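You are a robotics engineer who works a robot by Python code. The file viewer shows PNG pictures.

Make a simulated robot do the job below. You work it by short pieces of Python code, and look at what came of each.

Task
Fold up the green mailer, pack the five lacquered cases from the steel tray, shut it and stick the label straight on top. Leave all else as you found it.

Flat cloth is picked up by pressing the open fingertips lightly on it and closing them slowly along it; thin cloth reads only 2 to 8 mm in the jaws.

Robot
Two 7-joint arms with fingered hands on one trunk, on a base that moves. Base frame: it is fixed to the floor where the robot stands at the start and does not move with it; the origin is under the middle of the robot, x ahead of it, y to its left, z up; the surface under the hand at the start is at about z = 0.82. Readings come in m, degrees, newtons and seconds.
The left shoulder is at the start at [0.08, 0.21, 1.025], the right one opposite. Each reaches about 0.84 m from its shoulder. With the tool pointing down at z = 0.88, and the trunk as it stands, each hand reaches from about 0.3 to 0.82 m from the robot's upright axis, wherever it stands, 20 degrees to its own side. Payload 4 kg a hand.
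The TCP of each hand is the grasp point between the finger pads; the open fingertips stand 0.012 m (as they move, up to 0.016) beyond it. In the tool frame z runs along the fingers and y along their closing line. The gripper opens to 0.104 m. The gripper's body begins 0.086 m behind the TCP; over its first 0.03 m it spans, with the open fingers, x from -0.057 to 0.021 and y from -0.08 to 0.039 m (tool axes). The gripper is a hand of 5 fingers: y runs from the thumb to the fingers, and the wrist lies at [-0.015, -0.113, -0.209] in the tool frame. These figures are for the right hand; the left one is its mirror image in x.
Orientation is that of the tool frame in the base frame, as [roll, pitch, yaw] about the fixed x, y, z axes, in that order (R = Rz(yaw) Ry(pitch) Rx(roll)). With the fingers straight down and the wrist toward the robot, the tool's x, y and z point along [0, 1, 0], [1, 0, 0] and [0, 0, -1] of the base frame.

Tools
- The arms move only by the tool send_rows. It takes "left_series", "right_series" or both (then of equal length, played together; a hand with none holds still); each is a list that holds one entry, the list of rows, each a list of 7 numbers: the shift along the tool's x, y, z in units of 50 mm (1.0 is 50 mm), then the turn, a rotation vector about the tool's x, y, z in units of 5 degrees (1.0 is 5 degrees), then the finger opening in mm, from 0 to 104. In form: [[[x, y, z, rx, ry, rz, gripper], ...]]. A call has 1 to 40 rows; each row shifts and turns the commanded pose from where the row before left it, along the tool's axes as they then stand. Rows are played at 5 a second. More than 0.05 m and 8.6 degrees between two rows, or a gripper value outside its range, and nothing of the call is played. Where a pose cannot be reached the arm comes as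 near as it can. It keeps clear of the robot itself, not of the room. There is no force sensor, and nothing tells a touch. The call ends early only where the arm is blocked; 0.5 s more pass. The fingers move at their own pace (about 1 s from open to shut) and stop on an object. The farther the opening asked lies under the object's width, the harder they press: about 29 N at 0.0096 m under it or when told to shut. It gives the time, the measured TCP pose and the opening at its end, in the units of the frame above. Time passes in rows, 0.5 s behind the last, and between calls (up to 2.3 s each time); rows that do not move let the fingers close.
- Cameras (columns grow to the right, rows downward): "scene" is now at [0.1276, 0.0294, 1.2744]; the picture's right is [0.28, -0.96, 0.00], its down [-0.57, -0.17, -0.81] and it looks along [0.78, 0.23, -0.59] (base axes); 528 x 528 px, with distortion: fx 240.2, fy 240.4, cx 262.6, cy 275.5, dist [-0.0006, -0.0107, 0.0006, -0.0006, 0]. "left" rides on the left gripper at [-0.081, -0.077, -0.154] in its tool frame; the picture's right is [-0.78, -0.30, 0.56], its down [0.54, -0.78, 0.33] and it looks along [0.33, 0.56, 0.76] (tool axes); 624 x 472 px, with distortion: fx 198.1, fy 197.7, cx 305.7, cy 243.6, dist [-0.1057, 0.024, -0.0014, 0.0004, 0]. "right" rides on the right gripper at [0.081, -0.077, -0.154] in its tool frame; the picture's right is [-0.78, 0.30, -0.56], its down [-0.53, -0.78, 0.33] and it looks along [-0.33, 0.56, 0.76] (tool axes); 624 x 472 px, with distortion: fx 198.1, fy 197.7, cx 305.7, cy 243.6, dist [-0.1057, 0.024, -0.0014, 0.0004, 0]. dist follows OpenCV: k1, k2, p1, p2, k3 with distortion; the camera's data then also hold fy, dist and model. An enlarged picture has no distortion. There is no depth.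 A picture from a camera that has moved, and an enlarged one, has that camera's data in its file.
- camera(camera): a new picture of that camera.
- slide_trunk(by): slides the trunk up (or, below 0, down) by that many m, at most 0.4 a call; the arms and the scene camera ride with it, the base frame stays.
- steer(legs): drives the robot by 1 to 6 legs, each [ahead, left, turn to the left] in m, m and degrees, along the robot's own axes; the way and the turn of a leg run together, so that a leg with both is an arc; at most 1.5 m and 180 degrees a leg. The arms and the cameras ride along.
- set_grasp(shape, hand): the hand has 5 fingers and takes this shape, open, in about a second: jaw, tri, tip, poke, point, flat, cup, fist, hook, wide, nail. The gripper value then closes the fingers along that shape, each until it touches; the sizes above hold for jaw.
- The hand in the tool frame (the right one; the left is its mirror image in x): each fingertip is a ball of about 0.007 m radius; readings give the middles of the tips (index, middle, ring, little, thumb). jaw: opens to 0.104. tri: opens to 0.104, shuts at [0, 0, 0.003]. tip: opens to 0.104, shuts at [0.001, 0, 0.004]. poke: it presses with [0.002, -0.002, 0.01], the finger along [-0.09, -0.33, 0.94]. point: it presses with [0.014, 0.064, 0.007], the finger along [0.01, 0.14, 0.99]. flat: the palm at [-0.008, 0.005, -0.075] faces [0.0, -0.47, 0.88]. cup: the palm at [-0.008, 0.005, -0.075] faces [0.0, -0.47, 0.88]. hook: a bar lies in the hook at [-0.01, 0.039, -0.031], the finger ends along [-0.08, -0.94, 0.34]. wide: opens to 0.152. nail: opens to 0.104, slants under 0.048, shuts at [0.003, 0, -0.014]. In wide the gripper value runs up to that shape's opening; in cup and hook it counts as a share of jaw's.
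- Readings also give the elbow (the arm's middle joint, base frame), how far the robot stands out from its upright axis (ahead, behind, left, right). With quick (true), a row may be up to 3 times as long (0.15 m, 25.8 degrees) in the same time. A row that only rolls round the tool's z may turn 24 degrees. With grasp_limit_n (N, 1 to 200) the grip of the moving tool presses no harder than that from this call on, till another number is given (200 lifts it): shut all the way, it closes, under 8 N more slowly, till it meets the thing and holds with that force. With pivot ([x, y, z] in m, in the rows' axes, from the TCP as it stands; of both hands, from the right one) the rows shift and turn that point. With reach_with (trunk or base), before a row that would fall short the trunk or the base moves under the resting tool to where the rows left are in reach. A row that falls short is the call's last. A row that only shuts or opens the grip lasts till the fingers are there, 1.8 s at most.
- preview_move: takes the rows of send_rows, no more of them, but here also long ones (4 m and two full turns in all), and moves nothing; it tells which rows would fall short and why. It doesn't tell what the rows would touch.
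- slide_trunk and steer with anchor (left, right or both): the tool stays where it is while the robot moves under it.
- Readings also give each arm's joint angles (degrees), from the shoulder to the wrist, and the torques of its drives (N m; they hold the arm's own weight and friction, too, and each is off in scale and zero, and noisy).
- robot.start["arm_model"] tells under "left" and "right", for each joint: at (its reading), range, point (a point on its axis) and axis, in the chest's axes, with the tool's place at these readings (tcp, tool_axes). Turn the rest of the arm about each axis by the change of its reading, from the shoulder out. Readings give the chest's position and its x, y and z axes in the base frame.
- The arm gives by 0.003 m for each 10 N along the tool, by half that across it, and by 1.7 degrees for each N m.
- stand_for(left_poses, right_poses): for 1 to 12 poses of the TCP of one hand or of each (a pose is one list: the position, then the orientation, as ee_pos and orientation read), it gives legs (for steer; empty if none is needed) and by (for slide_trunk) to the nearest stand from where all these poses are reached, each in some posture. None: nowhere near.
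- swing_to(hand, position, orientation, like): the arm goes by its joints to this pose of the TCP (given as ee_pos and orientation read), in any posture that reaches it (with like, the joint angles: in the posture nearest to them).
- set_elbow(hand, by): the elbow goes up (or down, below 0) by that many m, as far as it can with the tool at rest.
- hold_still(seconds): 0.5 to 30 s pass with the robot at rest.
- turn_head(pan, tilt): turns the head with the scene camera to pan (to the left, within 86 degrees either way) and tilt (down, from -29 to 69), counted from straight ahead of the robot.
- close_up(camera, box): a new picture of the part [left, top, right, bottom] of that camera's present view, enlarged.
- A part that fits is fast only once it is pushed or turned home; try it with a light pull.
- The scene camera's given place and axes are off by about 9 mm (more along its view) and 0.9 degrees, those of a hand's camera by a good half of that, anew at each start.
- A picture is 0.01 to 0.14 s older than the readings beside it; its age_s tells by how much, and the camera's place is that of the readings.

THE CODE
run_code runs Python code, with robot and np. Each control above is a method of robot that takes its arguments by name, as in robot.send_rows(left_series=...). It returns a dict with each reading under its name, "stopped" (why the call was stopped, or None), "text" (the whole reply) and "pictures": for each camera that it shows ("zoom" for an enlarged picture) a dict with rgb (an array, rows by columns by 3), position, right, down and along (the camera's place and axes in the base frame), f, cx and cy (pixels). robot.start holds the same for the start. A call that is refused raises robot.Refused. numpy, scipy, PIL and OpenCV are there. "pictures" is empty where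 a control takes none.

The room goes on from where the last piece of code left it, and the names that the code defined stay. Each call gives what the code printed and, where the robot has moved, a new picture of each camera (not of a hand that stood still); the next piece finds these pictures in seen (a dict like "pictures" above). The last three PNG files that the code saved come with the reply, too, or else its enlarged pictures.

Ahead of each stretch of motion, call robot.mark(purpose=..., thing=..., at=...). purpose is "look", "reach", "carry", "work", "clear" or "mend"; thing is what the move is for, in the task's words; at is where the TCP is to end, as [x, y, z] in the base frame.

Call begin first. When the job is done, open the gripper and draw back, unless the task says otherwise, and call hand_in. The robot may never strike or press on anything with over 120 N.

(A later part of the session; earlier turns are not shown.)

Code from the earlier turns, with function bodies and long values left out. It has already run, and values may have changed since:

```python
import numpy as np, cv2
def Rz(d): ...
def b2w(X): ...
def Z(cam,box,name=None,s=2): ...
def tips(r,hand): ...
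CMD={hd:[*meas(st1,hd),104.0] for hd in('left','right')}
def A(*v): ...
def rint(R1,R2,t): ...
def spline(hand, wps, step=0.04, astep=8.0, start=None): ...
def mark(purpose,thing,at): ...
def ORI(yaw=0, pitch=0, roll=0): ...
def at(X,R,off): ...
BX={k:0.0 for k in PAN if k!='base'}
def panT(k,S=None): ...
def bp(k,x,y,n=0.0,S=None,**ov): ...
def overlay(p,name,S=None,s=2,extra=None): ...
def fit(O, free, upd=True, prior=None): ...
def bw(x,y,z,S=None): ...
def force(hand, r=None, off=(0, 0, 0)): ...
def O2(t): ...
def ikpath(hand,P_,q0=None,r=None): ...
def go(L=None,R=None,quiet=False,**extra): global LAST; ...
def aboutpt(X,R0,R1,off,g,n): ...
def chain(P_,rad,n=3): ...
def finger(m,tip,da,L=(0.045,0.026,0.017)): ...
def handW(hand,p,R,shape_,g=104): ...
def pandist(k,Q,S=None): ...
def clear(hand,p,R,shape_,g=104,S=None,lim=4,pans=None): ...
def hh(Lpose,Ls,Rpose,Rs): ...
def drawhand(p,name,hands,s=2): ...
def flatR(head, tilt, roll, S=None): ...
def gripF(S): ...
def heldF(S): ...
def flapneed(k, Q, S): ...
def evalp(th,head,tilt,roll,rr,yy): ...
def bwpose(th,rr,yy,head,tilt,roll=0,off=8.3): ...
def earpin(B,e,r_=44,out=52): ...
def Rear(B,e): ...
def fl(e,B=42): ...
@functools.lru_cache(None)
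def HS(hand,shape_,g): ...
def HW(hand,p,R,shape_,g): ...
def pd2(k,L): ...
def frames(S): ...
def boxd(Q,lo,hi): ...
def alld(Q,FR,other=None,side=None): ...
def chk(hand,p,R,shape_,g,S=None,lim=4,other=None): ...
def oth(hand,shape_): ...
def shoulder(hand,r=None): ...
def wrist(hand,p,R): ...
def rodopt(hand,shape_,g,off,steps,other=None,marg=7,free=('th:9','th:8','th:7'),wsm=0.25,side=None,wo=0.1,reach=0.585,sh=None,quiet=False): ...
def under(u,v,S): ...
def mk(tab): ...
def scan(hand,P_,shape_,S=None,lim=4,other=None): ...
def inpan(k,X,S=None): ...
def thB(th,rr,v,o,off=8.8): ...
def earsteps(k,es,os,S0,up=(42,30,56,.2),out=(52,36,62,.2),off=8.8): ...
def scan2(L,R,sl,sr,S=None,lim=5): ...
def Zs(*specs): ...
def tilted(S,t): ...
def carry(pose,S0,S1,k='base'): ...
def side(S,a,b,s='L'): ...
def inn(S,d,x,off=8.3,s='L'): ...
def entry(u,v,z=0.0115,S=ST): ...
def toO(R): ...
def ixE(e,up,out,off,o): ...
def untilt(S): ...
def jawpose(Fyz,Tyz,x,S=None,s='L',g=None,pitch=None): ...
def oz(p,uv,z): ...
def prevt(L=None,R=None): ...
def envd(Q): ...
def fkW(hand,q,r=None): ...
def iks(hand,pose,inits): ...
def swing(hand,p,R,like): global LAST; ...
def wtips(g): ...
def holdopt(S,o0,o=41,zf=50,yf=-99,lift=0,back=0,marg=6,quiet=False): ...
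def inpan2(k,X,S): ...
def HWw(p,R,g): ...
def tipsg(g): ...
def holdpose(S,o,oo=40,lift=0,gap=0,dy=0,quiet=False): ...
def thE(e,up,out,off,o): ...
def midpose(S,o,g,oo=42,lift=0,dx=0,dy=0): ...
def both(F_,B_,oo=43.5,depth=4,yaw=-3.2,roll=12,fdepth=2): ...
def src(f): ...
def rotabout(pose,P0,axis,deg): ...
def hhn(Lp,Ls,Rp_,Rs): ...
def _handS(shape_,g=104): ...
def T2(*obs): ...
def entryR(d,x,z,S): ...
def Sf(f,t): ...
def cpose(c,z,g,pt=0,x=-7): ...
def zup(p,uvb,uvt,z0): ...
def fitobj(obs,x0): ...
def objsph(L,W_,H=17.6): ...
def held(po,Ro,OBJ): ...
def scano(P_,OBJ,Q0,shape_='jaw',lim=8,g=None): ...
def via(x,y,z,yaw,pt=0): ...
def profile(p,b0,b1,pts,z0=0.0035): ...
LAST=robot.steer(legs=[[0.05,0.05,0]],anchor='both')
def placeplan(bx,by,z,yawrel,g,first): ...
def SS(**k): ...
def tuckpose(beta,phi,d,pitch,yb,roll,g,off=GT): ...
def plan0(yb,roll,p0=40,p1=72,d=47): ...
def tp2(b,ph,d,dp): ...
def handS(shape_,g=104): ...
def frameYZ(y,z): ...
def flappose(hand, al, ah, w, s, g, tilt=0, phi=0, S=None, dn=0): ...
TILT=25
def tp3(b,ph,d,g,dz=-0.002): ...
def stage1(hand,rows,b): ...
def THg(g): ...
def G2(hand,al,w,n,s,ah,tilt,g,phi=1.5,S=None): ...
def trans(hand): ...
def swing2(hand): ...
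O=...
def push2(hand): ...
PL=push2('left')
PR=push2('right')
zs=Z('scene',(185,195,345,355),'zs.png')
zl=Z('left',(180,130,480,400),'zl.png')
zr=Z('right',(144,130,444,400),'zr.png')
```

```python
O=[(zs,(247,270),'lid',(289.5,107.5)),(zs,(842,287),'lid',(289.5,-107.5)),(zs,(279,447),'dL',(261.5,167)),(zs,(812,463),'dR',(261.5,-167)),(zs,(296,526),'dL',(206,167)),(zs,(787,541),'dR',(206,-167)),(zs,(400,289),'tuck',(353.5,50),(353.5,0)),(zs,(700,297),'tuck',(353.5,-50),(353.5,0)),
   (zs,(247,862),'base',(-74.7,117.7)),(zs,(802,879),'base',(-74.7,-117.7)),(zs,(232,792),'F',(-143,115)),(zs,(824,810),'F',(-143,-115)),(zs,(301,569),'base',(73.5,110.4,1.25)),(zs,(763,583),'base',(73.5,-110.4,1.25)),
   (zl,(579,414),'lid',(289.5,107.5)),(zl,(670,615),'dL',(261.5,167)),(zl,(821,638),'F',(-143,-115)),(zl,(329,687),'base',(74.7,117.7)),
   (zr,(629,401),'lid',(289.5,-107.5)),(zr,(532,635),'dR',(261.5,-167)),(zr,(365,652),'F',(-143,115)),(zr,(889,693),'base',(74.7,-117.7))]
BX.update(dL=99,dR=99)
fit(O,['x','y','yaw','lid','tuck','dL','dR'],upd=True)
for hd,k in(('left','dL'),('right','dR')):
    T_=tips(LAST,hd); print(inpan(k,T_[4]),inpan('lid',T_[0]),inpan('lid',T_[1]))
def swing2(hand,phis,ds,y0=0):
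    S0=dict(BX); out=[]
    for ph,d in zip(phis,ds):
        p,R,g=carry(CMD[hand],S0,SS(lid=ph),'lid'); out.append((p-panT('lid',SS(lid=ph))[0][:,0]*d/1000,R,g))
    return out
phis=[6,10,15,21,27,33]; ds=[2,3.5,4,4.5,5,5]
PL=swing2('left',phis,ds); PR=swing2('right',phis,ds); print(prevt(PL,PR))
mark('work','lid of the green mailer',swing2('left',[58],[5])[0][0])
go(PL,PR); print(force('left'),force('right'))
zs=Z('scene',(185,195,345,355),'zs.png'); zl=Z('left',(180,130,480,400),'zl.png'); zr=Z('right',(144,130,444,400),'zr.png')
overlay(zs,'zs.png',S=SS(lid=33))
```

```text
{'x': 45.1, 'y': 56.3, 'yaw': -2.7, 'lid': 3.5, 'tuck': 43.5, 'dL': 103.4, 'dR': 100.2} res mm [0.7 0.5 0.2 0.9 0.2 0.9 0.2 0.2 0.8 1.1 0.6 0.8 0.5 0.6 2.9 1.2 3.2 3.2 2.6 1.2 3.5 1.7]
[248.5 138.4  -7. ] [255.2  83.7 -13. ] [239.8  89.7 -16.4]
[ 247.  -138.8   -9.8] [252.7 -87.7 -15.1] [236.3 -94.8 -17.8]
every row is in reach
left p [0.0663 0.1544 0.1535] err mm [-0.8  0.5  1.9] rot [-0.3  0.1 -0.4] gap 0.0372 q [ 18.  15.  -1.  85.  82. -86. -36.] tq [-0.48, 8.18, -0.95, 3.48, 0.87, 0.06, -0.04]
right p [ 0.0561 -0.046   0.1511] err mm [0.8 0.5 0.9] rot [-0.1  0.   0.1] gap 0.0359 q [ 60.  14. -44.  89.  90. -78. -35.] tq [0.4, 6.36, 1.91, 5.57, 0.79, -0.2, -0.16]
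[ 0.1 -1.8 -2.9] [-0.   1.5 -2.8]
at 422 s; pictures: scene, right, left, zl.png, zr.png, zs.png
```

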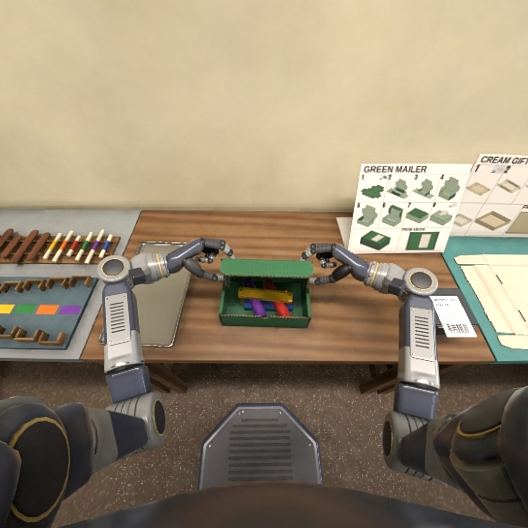

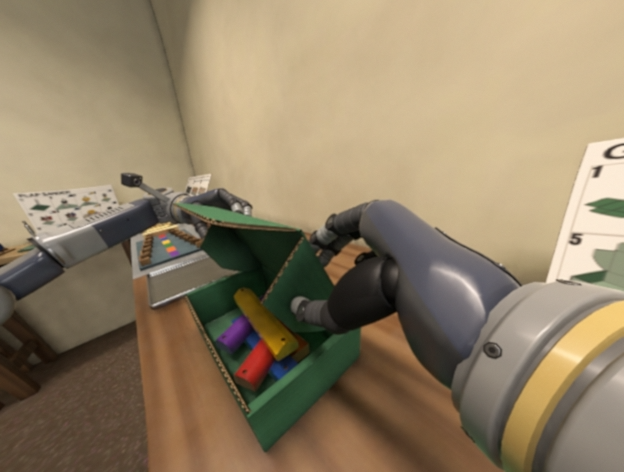

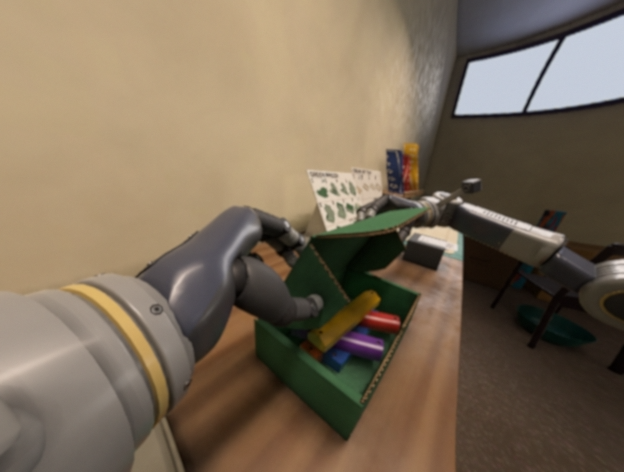

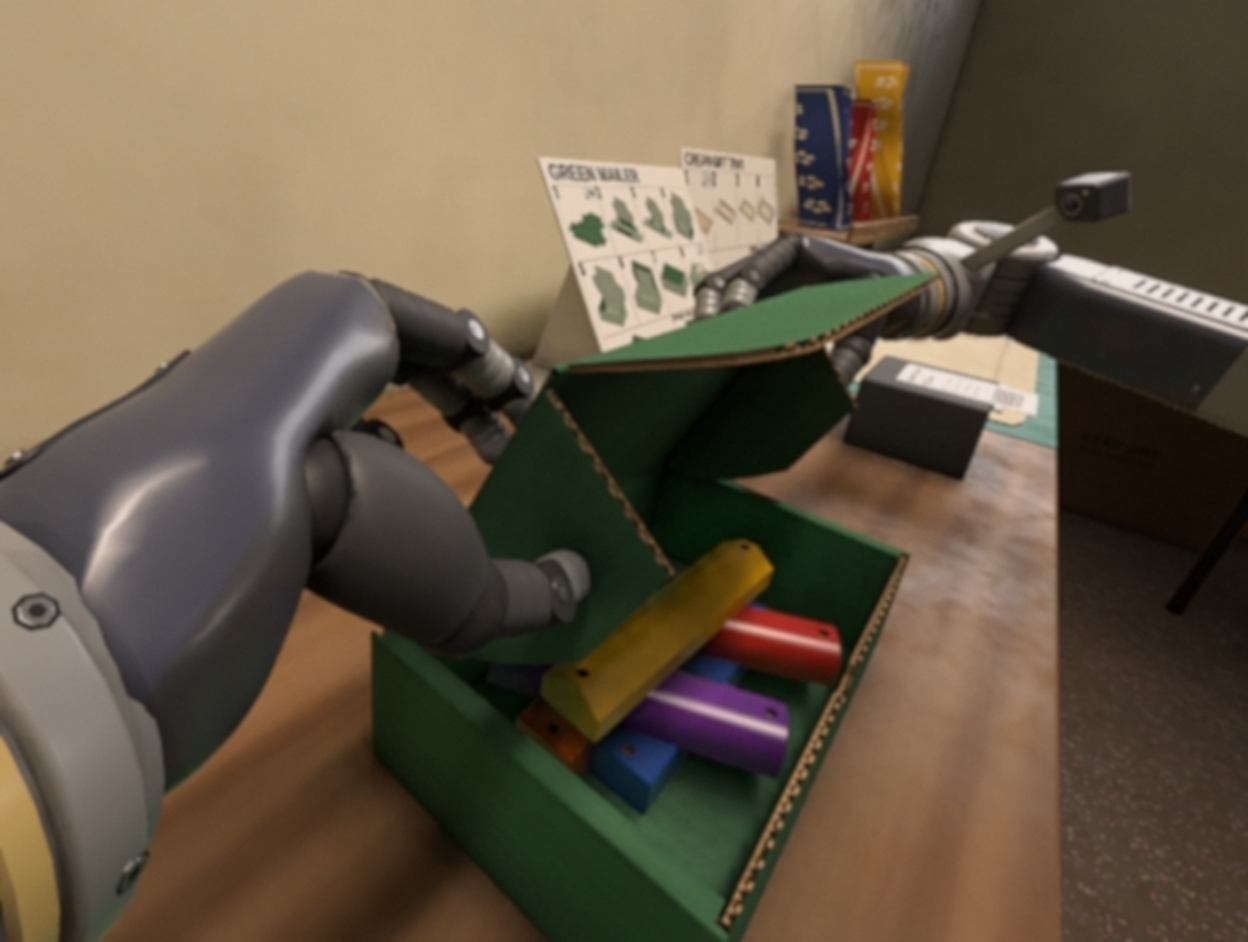

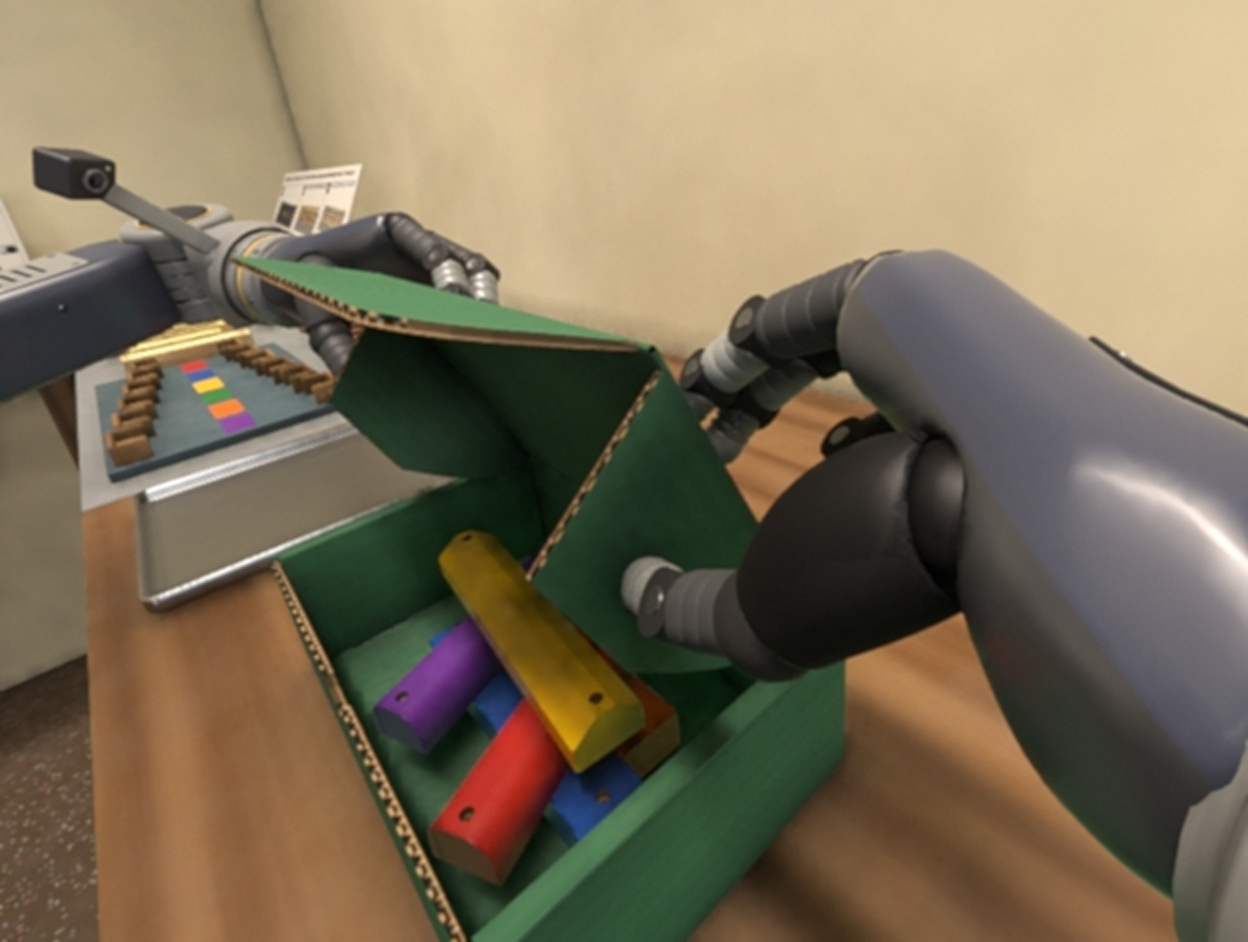

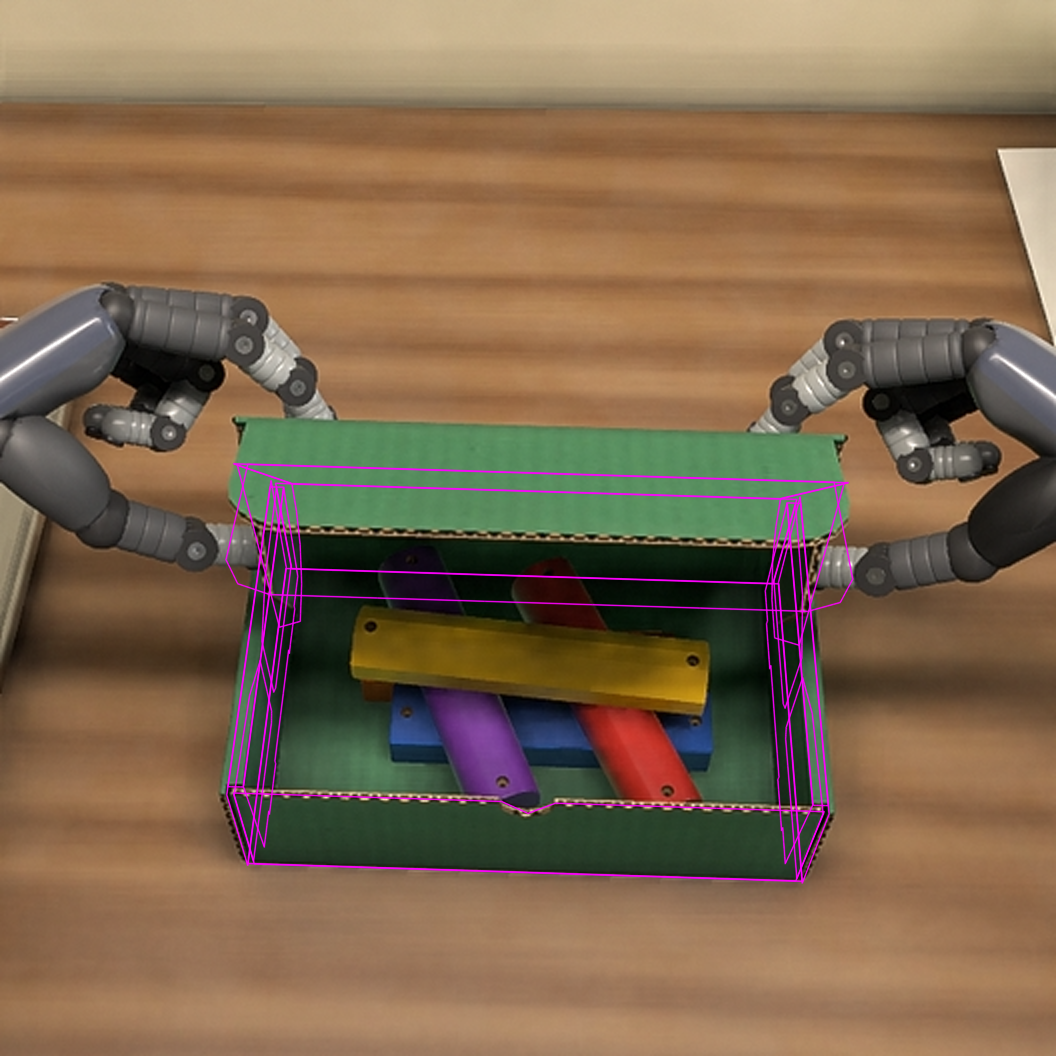

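```python
O=[(zs,(233,418),'lid',(289.5,107.5)),(zs,(847,437),'lid',(289.5,-107.5)),(zs,(400,531),'tuck',(353.5,50),(353.5,0)),(zs,(700,541),'tuck',(353.5,-50),(353.5,0)),
   (zs,(247,862),'base',(-74.7,117.7)),(zs,(802,879),'base',(-74.7,-117.7)),(zs,(232,792),'F',(-143,115)),(zs,(824,810),'F',(-143,-115)),
   (zl,(556,367),'lid',(289.5,107.5)),(zl,(673,574),'dL',(261.5,167)),(zl,(906,556),'F',(-143,-115)),(zl,(373,752),'base',(74.7,117.7)),(zl,(853,406),'dR',(261.5,-167)),(zl,(786,470),'dR',(206,-167)),
   (zr,(651,346),'lid',(289.5,-107.5)),(zr,(529,577),'dR',(261.5,-167)),(zr,(275,563),'F',(-143,115)),(zr,(845,763),'base',(74.7,-117.7)),(zr,(330,402),'dL',(261.5,167)),(zr,(403,469),'dL',(206,167))]
BX.update(lid=27)
fit(O,['x','y','yaw','lid','tuck','dL','dR'],upd=True)
for hd,k in(('left','dL'),('right','dR')):
    T_=tips(LAST,hd); print(inpan(k,T_[4])-A(144.5,0,0),inpan('lid',T_[0])-A(144.5,0,0),inpan('lid',T_[1])-A(144.5,0,0))
phis=[32,37,42,47,52,56,60]; ds=[0,-0.5,-1,-2,-3,-4,-5]
PL=swing2('left',phis,ds); PR=swing2('right',phis,ds); print(prevt(PL,PR))
scan2(PL,PR,'tri','tri',S=lambda i:SS(lid=phis[i]),lim=12)
print(wrist('right',*PR[-1][:2]).round(3),ikpath('right',PR)[-1],b2w(np.array(LAST['right_elbow'])).round(3))
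```

```text
{'x': 44.3, 'y': 55.9, 'yaw': -2.9, 'lid': 26.5, 'tuck': 43.6, 'dL': 100.0, 'dR': 98.9} res mm [1.2 1.2 0.  0.  0.9 1.9 0.7 1.6 1.8 2.6 2.5 2.6 0.3 2.9 2.5 2.5 1.1 3.  0.6 2.6]
[ 95.4 147.9  -6.9] [106.5  82.1  -6.4] [91.8 89.4 -9.5]
[  93.3 -147.8   -7. ] [104.8 -84.9  -4.8] [ 88.8 -92.5  -9.1]
every row is in reach
0 L [0.06  0.154 0.146] f0:9-lid -3 th:9-dL -2 | R [ 0.048 -0.046  0.144] f0:9-lid -5 th:9-dR -1 | hh 155
1 L [0.053 0.155 0.14 ] f0:9-lid -3 th:9-dL -2 | R [ 0.042 -0.046  0.139] f0:9-lid -5 th:9-dR -1 | hh 155
2 L [0.047 0.155 0.134] f0:9-lid -3 th:9-dL -2 | R [ 0.036 -0.046  0.132] f0:9-lid -5 th:9-dR -1 | hh 155
3 L [0.041 0.155 0.128] f0:9-lid -3 th:9-dL -2 | R [ 0.03  -0.045  0.126] f0:9-lid -5 th:9-dR -1 | hh 155
4 L [0.036 0.155 0.121] f0:9-lid -3 th:9-dL -2 | R [ 0.025 -0.045  0.119] f0:9-lid -5 th:9-dR -1 | hh 155
5 L [0.032 0.156 0.116] f0:9-lid -3 th:9-dL -2 th:9-pL 12 th:9-iL 12 | R [ 0.021 -0.045  0.113] f0:9-lid -5 th:9-dR -1 th:9-sR 11 th:9-pR 10 th:9-iR 10 | hh 155
6 L [0.028 0.156 0.11 ] f0:9-lid -3 th:9-dL -2 th:9-sL 8 th:9-pL 5 th:9-iL 5 | R [ 0.017 -0.045  0.107] th:9-eFR 11 f0:9-lid -5 th:9-dR -1 th:9-sR 5 th:9-pR 3 th:9-iR 3 | hh 155
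[-0.076 -0.264  0.108] (array([ 50.,  -0., -23.,  83.,  97., -89., -83.]), np.float64(0.0), np.float64(0.0)) [-0.308 -0.194  0.13 ]
at 422 s; pictures: scene
```

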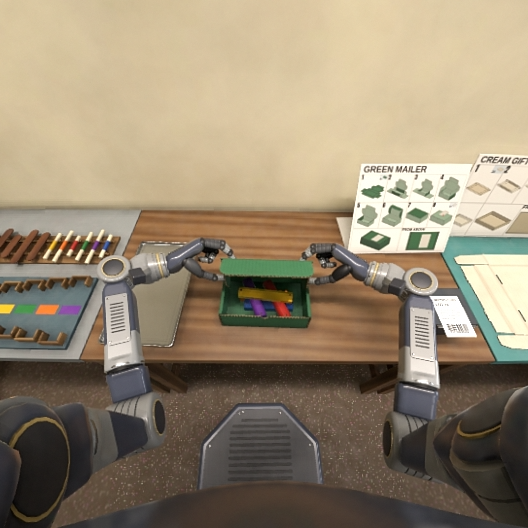

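```python
phis=[32,37.5,43,48.5,54,59.5]; ds=[0,0,0,-0.5,-1,-1.5]
PL=swing2('left',phis,ds); PR=swing2('right',phis,ds)
yb=Rz(BX['yaw'])@A(0,1,0)
PL+=[(PL[-1][0]+yb*d+A(0,0,0.0005),PL[-1][1],37) for d in(0.005,0.011)]; PR+=[(PR[-1][0]-yb*d+A(0,0,0.0005),PR[-1][1],37) for d in(0.005,0.011)]
print(prevt(PL,PR))
go(PL,PR); print(force('left'),force('right'))
zs=Z('scene',(185,195,345,355),'zs.png'); zl=Z('left',(180,130,480,400),'zl.png'); zr=Z('right',(144,130,444,400),'zr.png')
overlay(zs,'zs.png',S=SS(lid=59,dL=89,dR=89))
```

```text
every row is in reach
left p [0.0308 0.1679 0.1108] err mm [-1.3  1.2  1.7] rot [-0.3 -0.2 -0.1] gap 0.0379 q [ 19.   5.   3.  80.  96. -90. -82.] tq [-0.06, 5.77, -0.63, 3.94, 1.05, -0.29, -0.02]
right p [ 0.019  -0.0551  0.108 ] err mm [-1.2  0.7  1. ] rot [-0.1  0.1  0. ] gap 0.0388 q [ 66.   1. -38.  82.  98. -90. -82.] tq [1.21, 4.78, 2.06, 5.52, 0.91, -0.48, -0.03]
[-0.8 -0.5 -1.7] [-1.  -1.1 -1.8]
at 424 s; pictures: scene, right, left, zl.png, zr.png, zs.png
```

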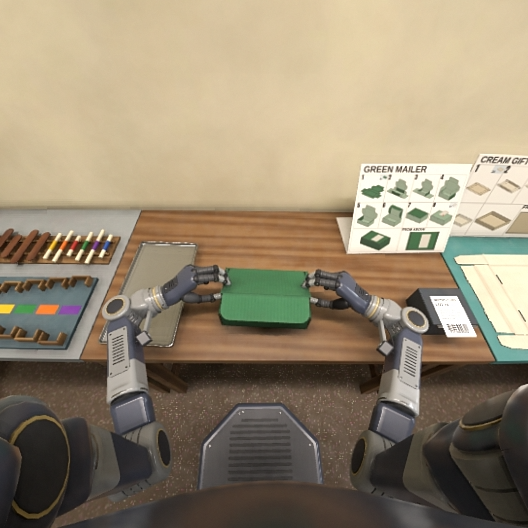

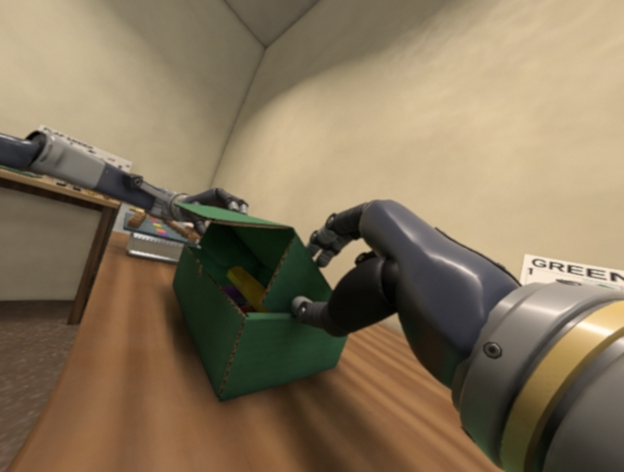

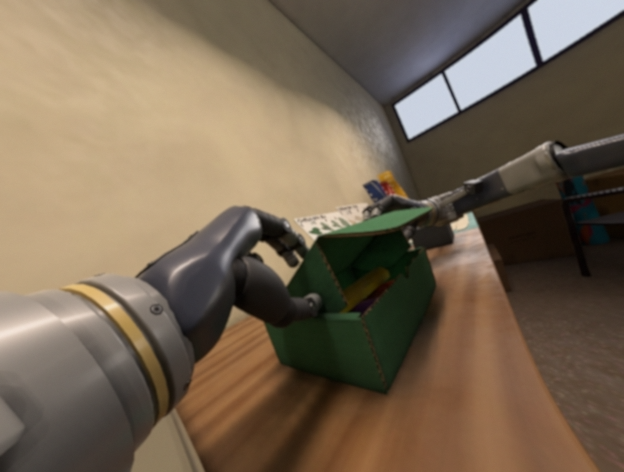

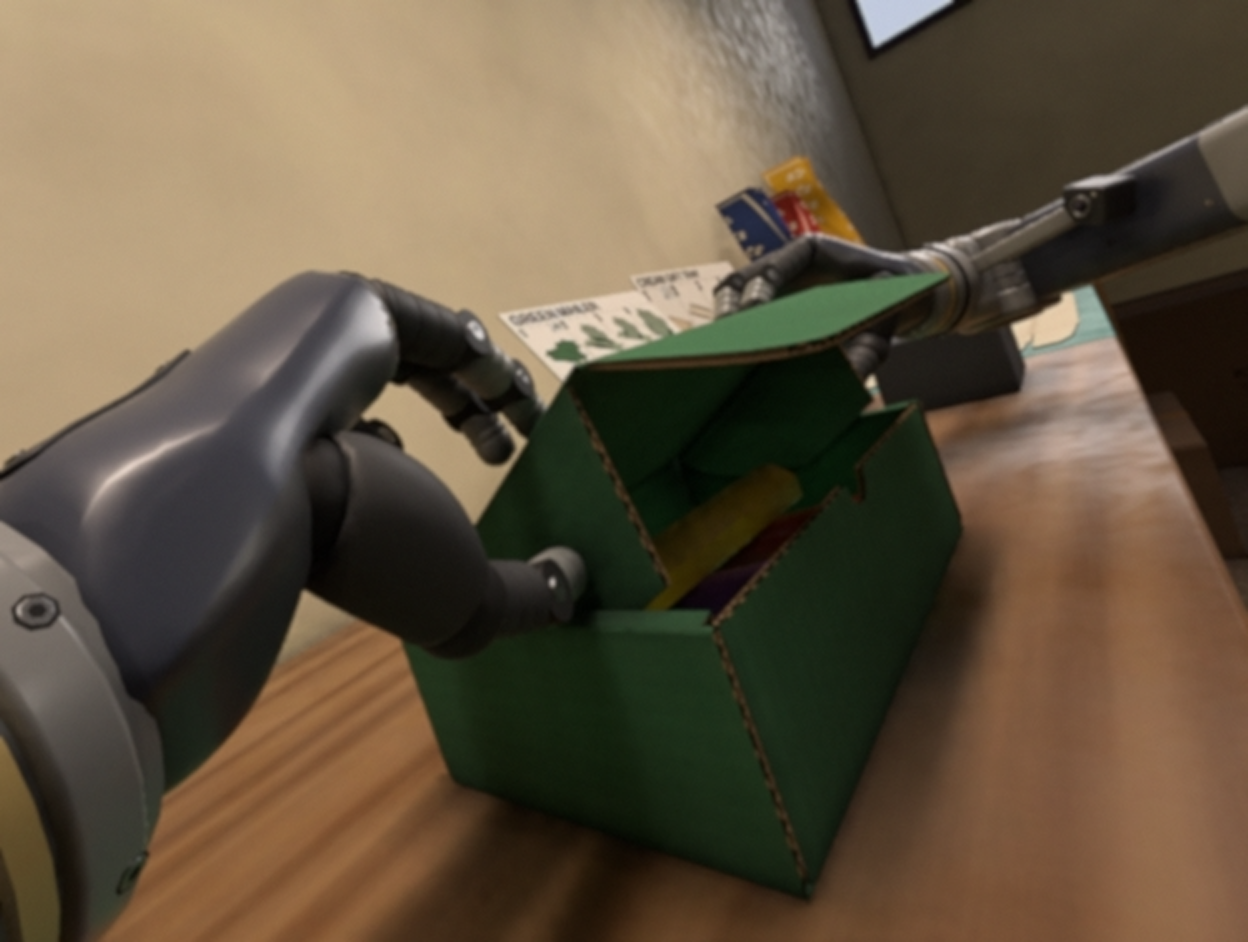

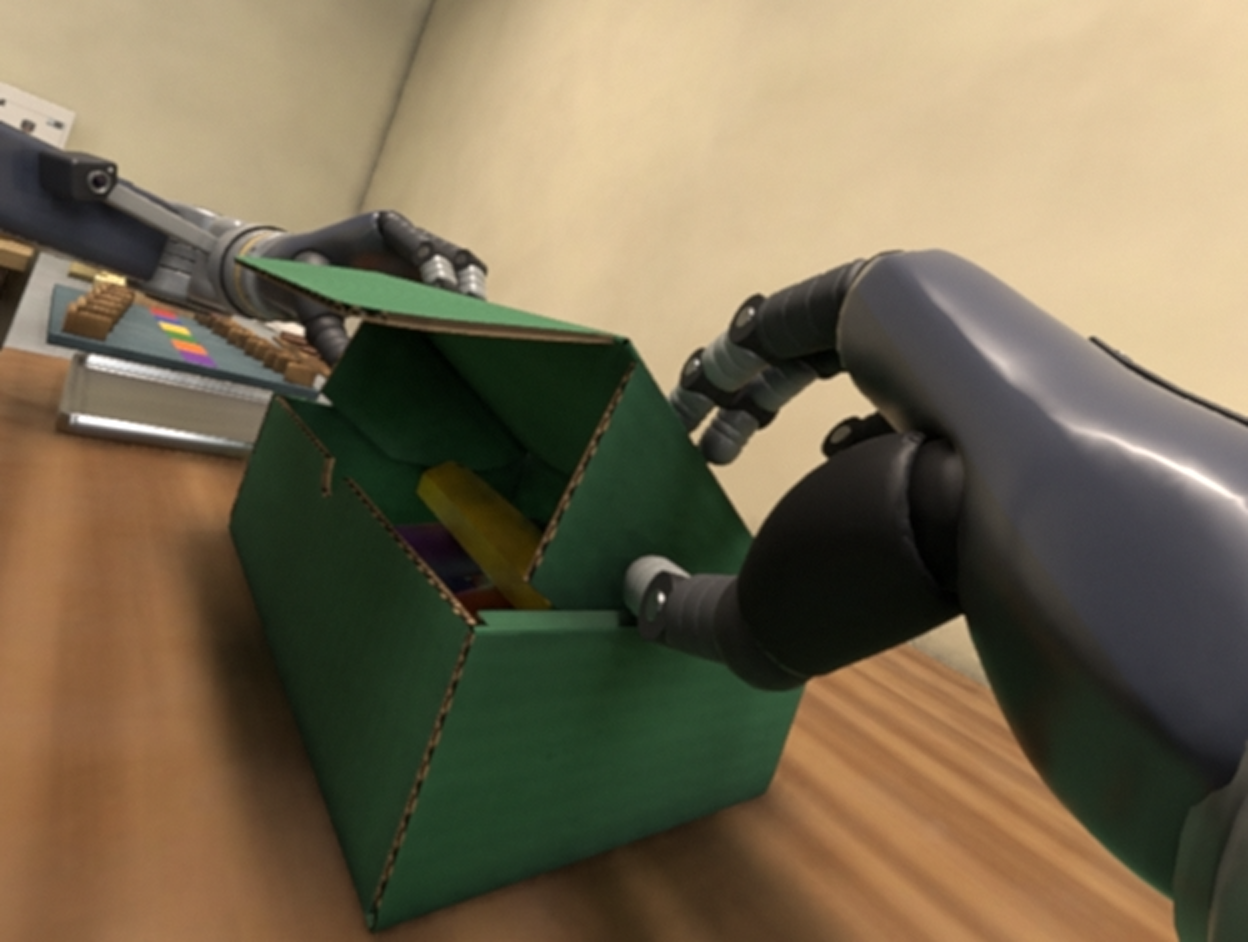

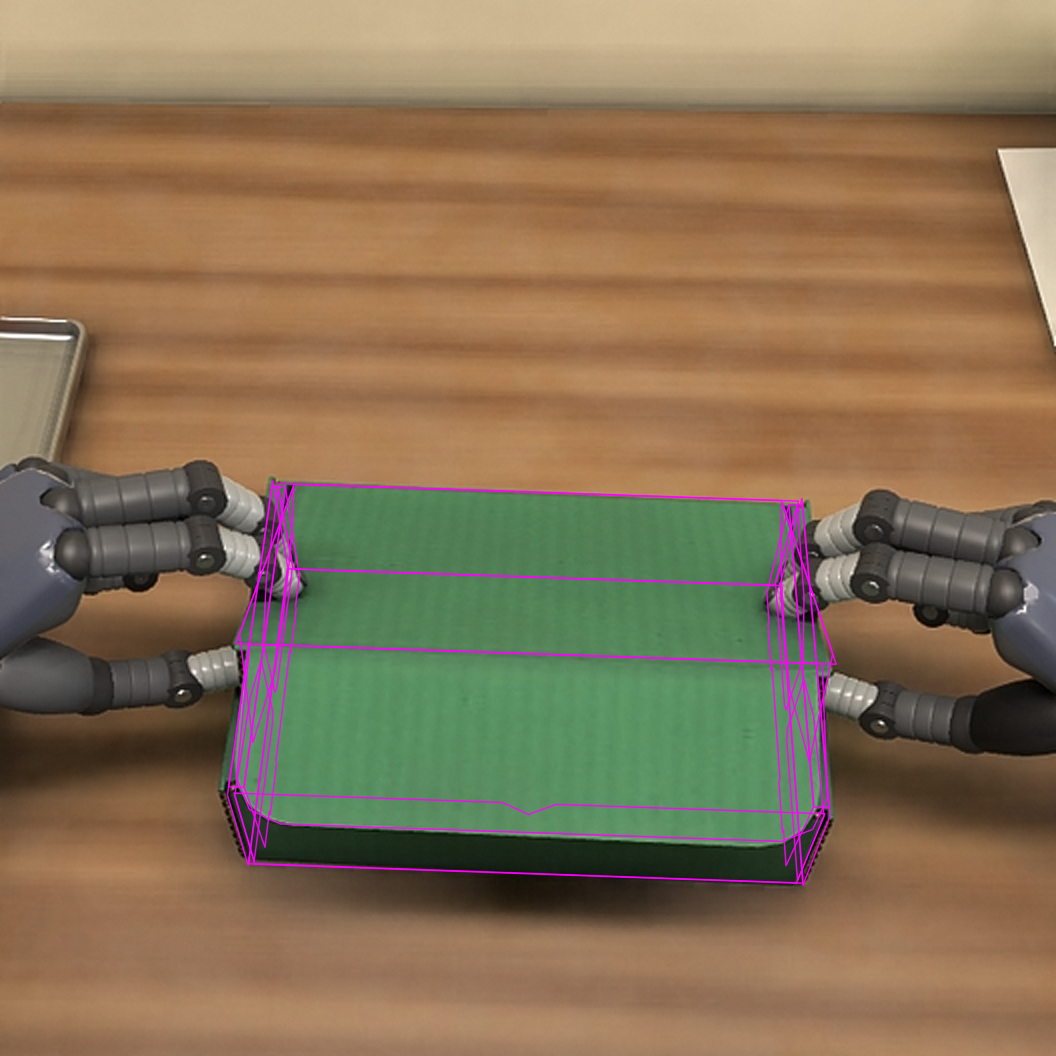

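```python
O=[(zs,(247,862),'base',(-74.7,117.7)),(zs,(802,879),'base',(-74.7,-117.7)),
   (zl,(579,366),'lid',(289.5,107.5)),(zl,(667,583),'dL',(261.5,167)),(zl,(916,401),'F',(-143,-115)),(zl,(716,622),'F',(-143,115)),(zl,(455,782),'base',(74.7,117.7)),(zl,(809,897),'base',(-74.7,117.7)),(zl,(880,316),'tuck',(353.5,50),(353.5,0)),
   (zr,(626,340),'lid',(289.5,-107.5)),(zr,(527,581),'dR',(261.5,-167)),(zr,(278,397),'F',(-143,115)),(zr,(472,623),'F',(-143,-115)),(zr,(768,793),'base',(74.7,-117.7)),(zr,(372,930),'base',(-74.7,-117.7)),(zr,(310,294),'tuck',(353.5,-50),(353.5,0))]
BX.update(lid=59.5,dL=89,dR=89)
fit(O,['x','y','yaw','lid','tuck','dL','dR'],upd=True)
def FTg(g): return A(0,(g/2+7)/1000,0.004)
# right hand at the back wall
Rb=ORI(BX['yaw']+86,18,0); gb=64
for xb in(0.083,0.085,0.087,0.089):
    pb=bw(xb,0,0.047); print(xb,chk('right',pb,Rb,'tri',gb,lim=4),'|',wrist('right',pb,Rb).round(3))
def tk(be,ph,d,pitch,g,n=-8,hd=-8):
    R=ORI(BX['yaw']+hd,pitch,0); return (at(bp('tuck',289.5+d,0,n,S=SS(lid=ph,tuck=be)),R,THg(g)),R,g)
def lidp(ph,s,pitch,g,n=-7.5,hd=-8,y=-6):
    R=ORI(BX['yaw']+hd,pitch,0); return (at(bp('lid',144.5+s,y,n,S=SS(lid=ph)),R,FTg(g)),R,g)
for be,ph,d,pt in[(44,59,46,30),(60,59,45,32),(75,59,43,34),(90,59,41,36),(109,59,38,39),(109,69,38,49)]:
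    w=tk(be,ph,d,pt,36); S=SS(lid=ph,tuck=be)
    print(be,ph,w[0].round(3),inpan('lid',w[0]+w[1]@FTg(36),S)-A(144.5,0,0),chk('left',w[0],w[1],'tri',36,S,7),wrist('left',*w[:2]).round(3),hhn(w,'tri',(pb,Rb,gb),'tri'))
for ph,pt,g in[(72,40,46),(80,34,50),(90,30,50)]:
    w=lidp(ph,122,pt,g); print(ph,chk('left',w[0],w[1],'tri',g,SS(lid=ph,tuck=100 if ph<85 else 91),7))
```

```text
{'x': 43.8, 'y': 55.9, 'yaw': -3.8, 'lid': 59.7, 'tuck': 43.2, 'dL': 90.7, 'dR': 92.2} res mm [0.9 4.1 2.1 1.  4.5 2.5 1.8 1.1 0.3 2.7 1.2 1.9 2.  1.5 1.1 0.3]
0.083 th:4-B -7 th:4-lid -7 | [ 0.118 -0.122  0.211]
0.085 th:4-B -5 th:4-lid -5 | [ 0.12  -0.122  0.211]
0.087 th:4-B -3 th:4-lid -3 | [ 0.122 -0.122  0.211]
0.089 th:4-B -1 th:4-lid -1 | [ 0.124 -0.122  0.211]
44 59 [-0.033  0.058  0.158] [158.3  -6.1 -16.5] th:9-tuck -1 [-0.228  0.114  0.282] 89 Lf0:9 Rcam:0
60 59 [-0.03   0.058  0.146] [150.6  -6.   -8.6] f1:9-lid 2 th:9-tuck -1 [-0.229  0.115  0.264] 89 Lf0:4 Rcam:0
75 59 [-0.024  0.058  0.138] [141.5  -5.9  -4.9] f0:9-lid -4 f0:9-tuck -3 [-0.227  0.115  0.248] 86 Lf0:4 Rcam:0
90 59 [-0.016  0.057  0.132] [132.2  -5.8  -4.1] f0:9-lid -5 th:9-tuck -1 [-0.222  0.116  0.234] 84 Lf0:3 Rcam:0
109 59 [-0.004  0.057  0.128] [121.8  -5.5  -7.7] f0:9-lid -1 th:9-tuck -0 [-0.216  0.116  0.219] 82 Lf0:3 Rcam:0
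109 69 [-0.012  0.058  0.106] [121.8  -4.7  -7.7] f0:9-lid -1 th:9-tuck -0 [-0.236  0.12   0.158] 89 Lf0:3 Rcam:0
72 f0:9-lid -1
80 f0:9-lid -1
90 f1:9-lid -1
at 424 s; pictures: none, as the robot has not moved
```

```python
BX.update(yaw=-3.1,x=44.2,dL=89,dR=89)
def dist(hand,p,R,g,k,S=None):
    Q=HW(hand,p,R,'tri',g); N=HS(hand,'tri',int(round(g)))[1]; d=alld(Q,frames(S or BX))[k]
    return {f:round(float(min(d[i] for i in range(len(N)) if N[i].startswith(f))),1) for f in('th','f0','palm')}
for hdg in(86,88,90):
    Rb=ORI(BX['yaw']+hdg,18,0); print(hdg,dist('right',bw(0.091,0,0.047),Rb,gb,'B'))
Rb=ORI(BX['yaw']+88,18,0); pb=bw(0.092,0.004,0.047)
cR=CMD['right']; cL=CMD['left']
PR=spline('right',[(cR[0]+A(0.008,-0.008,0.014),rint(cR[1],Rb,0.08),40),(cR[0]+A(0.06,0.005,0.035),rint(cR[1],Rb,0.5),52),(bw(0.098,-0.03,0.115),rint(cR[1],Rb,0.9),62),(bw(0.098,0,0.07),Rb,64),(pb,Rb,gb)],step=0.025,astep=7)
s3=tk(43,59.5,46,36,44,n=-17)
PL=spline('left',[(cL[0]+A(0.003,0.008,0.016),rint(cL[1],s3[1],0.06),40),(cL[0]+A(-0.01,0.004,0.06),rint(cL[1],s3[1],0.3),44),(s3[0]+A(0.012,0.06,0.022),rint(cL[1],s3[1],0.72),44),s3],step=0.025,astep=7)
print(len(PL),len(PR)); 
PLd=[tuple(cL)]*4+PL
scan2(PLd,PR,'tri','tri',lim=6); print(prevt(PLd,PR)); print(ikpath('left',PLd)[-1],ikpath('right',PR)[-1])
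for be,ph,d,pt,g in[(44,59,46,36,44),(60,59,45,37,44),(75,59,43,38,44),(90,59,41,39,44),(100,59,39,40,42),(109,59,38,40,38)]:
    w=tk(be,ph,d,pt,g); S=SS(lid=ph,tuck=be); print(be,inpan('lid',w[0]+w[1]@FTg(g),S)-A(144.5,0,0),chk('left',w[0],w[1],'tri',g,S,9))
```

```text
86 {'th': 0.6, 'f0': 2.0, 'palm': 47.6}
88 {'th': 2.1, 'f0': 0.8, 'palm': 47.7}
90 {'th': 3.5, 'f0': -0.4, 'palm': 47.7}
10 11
0 L [0.032 0.167 0.109] f0:9-lid -2 th:9-dL 1 th:9-sL 5 th:9-pL 5 | R [ 0.032 -0.064  0.124]  | hh 182
1 L [0.032 0.167 0.109] f0:9-lid -2 th:9-dL 1 th:9-sL 5 th:9-pL 5 | R [ 0.048 -0.061  0.133]  | hh 178
2 L [0.032 0.167 0.109] f0:9-lid -2 th:9-dL 1 th:9-sL 5 th:9-pL 5 | R [ 0.065 -0.056  0.14 ]  | hh 173
3 L [0.032 0.167 0.109] f0:9-lid -2 th:9-dL 1 th:9-sL 5 th:9-pL 5 | R [ 0.082 -0.05   0.142]  | hh 167
7 L [0.014 0.165 0.177] th:9-lid 4 | R [0.141 0.023 0.113]  | hh 126
10 L [-0.021  0.119  0.192]  | R [0.136 0.055 0.047] f0:6-B 2 f0:6-lid 2 | hh 137
11 L [-0.026  0.101  0.19 ]  | R [0.136 0.055 0.047] f0:6-B 2 f0:6-lid 2 | hh 130
12 L [-0.031  0.08   0.182]  | R [0.136 0.055 0.047] f0:6-B 2 f0:6-lid 2 | hh 111
13 L [-0.034  0.057  0.17 ]  | R [0.136 0.055 0.047] f0:6-B 2 f0:6-lid 2 | hh 90
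every row is in reach
(array([ 34., -54., -60., 125., -44., -18.,  -0.]), np.float64(0.0), np.float64(0.0)) (array([ 22.,  45., -54.,  56.,  88., -68., -77.]), np.float64(0.0), np.float64(0.0))
44 [159.8  -6.7 -26.3] th:9-tuck -1
60 [151.5  -6.6 -17.9] th:9-tuck -1
75 [141.8  -6.5 -13.8] f0:9-lid 5 th:9-tuck -1
90 [131.9  -6.4 -12.7] f0:9-lid 4 th:9-tuck -1
100 [126.6  -6.1 -12.4] f0:9-lid 4 th:9-tuck -0
109 [122.   -5.7  -9.9] f0:9-lid 1 th:9-tuck -0
at 424 s; pictures: scene
```

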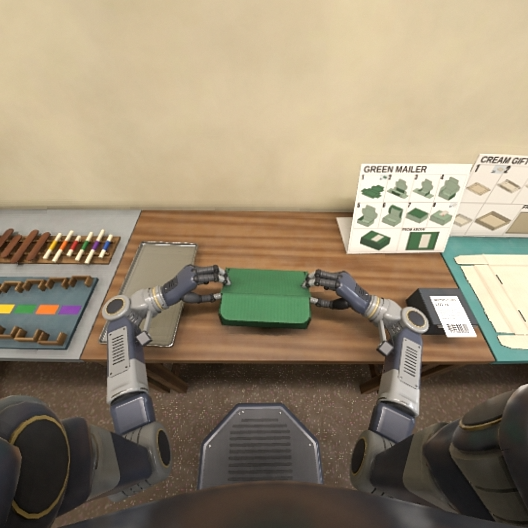

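```python
Rb=ORI(BX['yaw']+87,18,0); pb=bw(0.092,0.004,0.047)
PR=spline('right',[(cR[0]+A(0.008,-0.008,0.014),rint(cR[1],Rb,0.08),40),(cR[0]+A(0.06,0.005,0.035),rint(cR[1],Rb,0.5),52),(bw(0.098,-0.03,0.115),rint(cR[1],Rb,0.9),62),(bw(0.098,0,0.07),Rb,64),(pb,Rb,gb)],step=0.025,astep=7)
rest=[tk(be,ph,d,pt,g) for be,ph,d,pt,g in[(44,59,46,36,44),(60,59,45,37,44),(75,59,43,38,44),(90,59,41,39,44),(100,59,39,40,42),(109,59,38,40,38),(109,64,38,45,36),(109,69,38,49,36)]]+[lidp(ph,122,pt,g) for ph,pt,g in[(72,42,46),(78,36,50),(84,32,50),(90,30,50)]]
PLd=[tuple(cL)]*(len(PR)-1)+PL[:1]
print(prevt(PLd+PL[1:]+rest,PR)); print(PL[0][0]-cL[0])
mark('reach','back wall of the green mailer',pb)
go(PLd,PR); print(force('left'),force('right'))
zs=Z('scene',(185,195,345,355),'zs.png'); zl=Z('left',(180,130,480,400),'zl.png'); zr=Z('right',(144,130,444,400),'zr.png')
overlay(zl,'zl.png')
```

```text
every row is in reach
[0.0028 0.008  0.0201]
left p [0.0345 0.1744 0.132 ] err mm [-0.4 -0.2  2.8] rot [-0.1 -0.2  0. ] gap 0.0404 q [ 20.   2.   3.  88.  94. -86. -76.] tq [-0.18, 5.73, -0.83, 3.66, 1.17, -0.18, -0.04]
right p [0.135  0.0565 0.0475] err mm [-1.3  1.5  0.5] rot [ 0.3  0.2 -0.1] gap 0.0617 q [ 24.  44. -54.  59.  87. -68. -75.] tq [0.74, 13.02, 5.15, 5.57, 0.89, 0.24, 0.0]
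[-0.4 -1.1 -1.7] [0.7 0.8 0.1]
at 427 s; pictures: scene, right, left, zs.png, zr.png, zl.png
```

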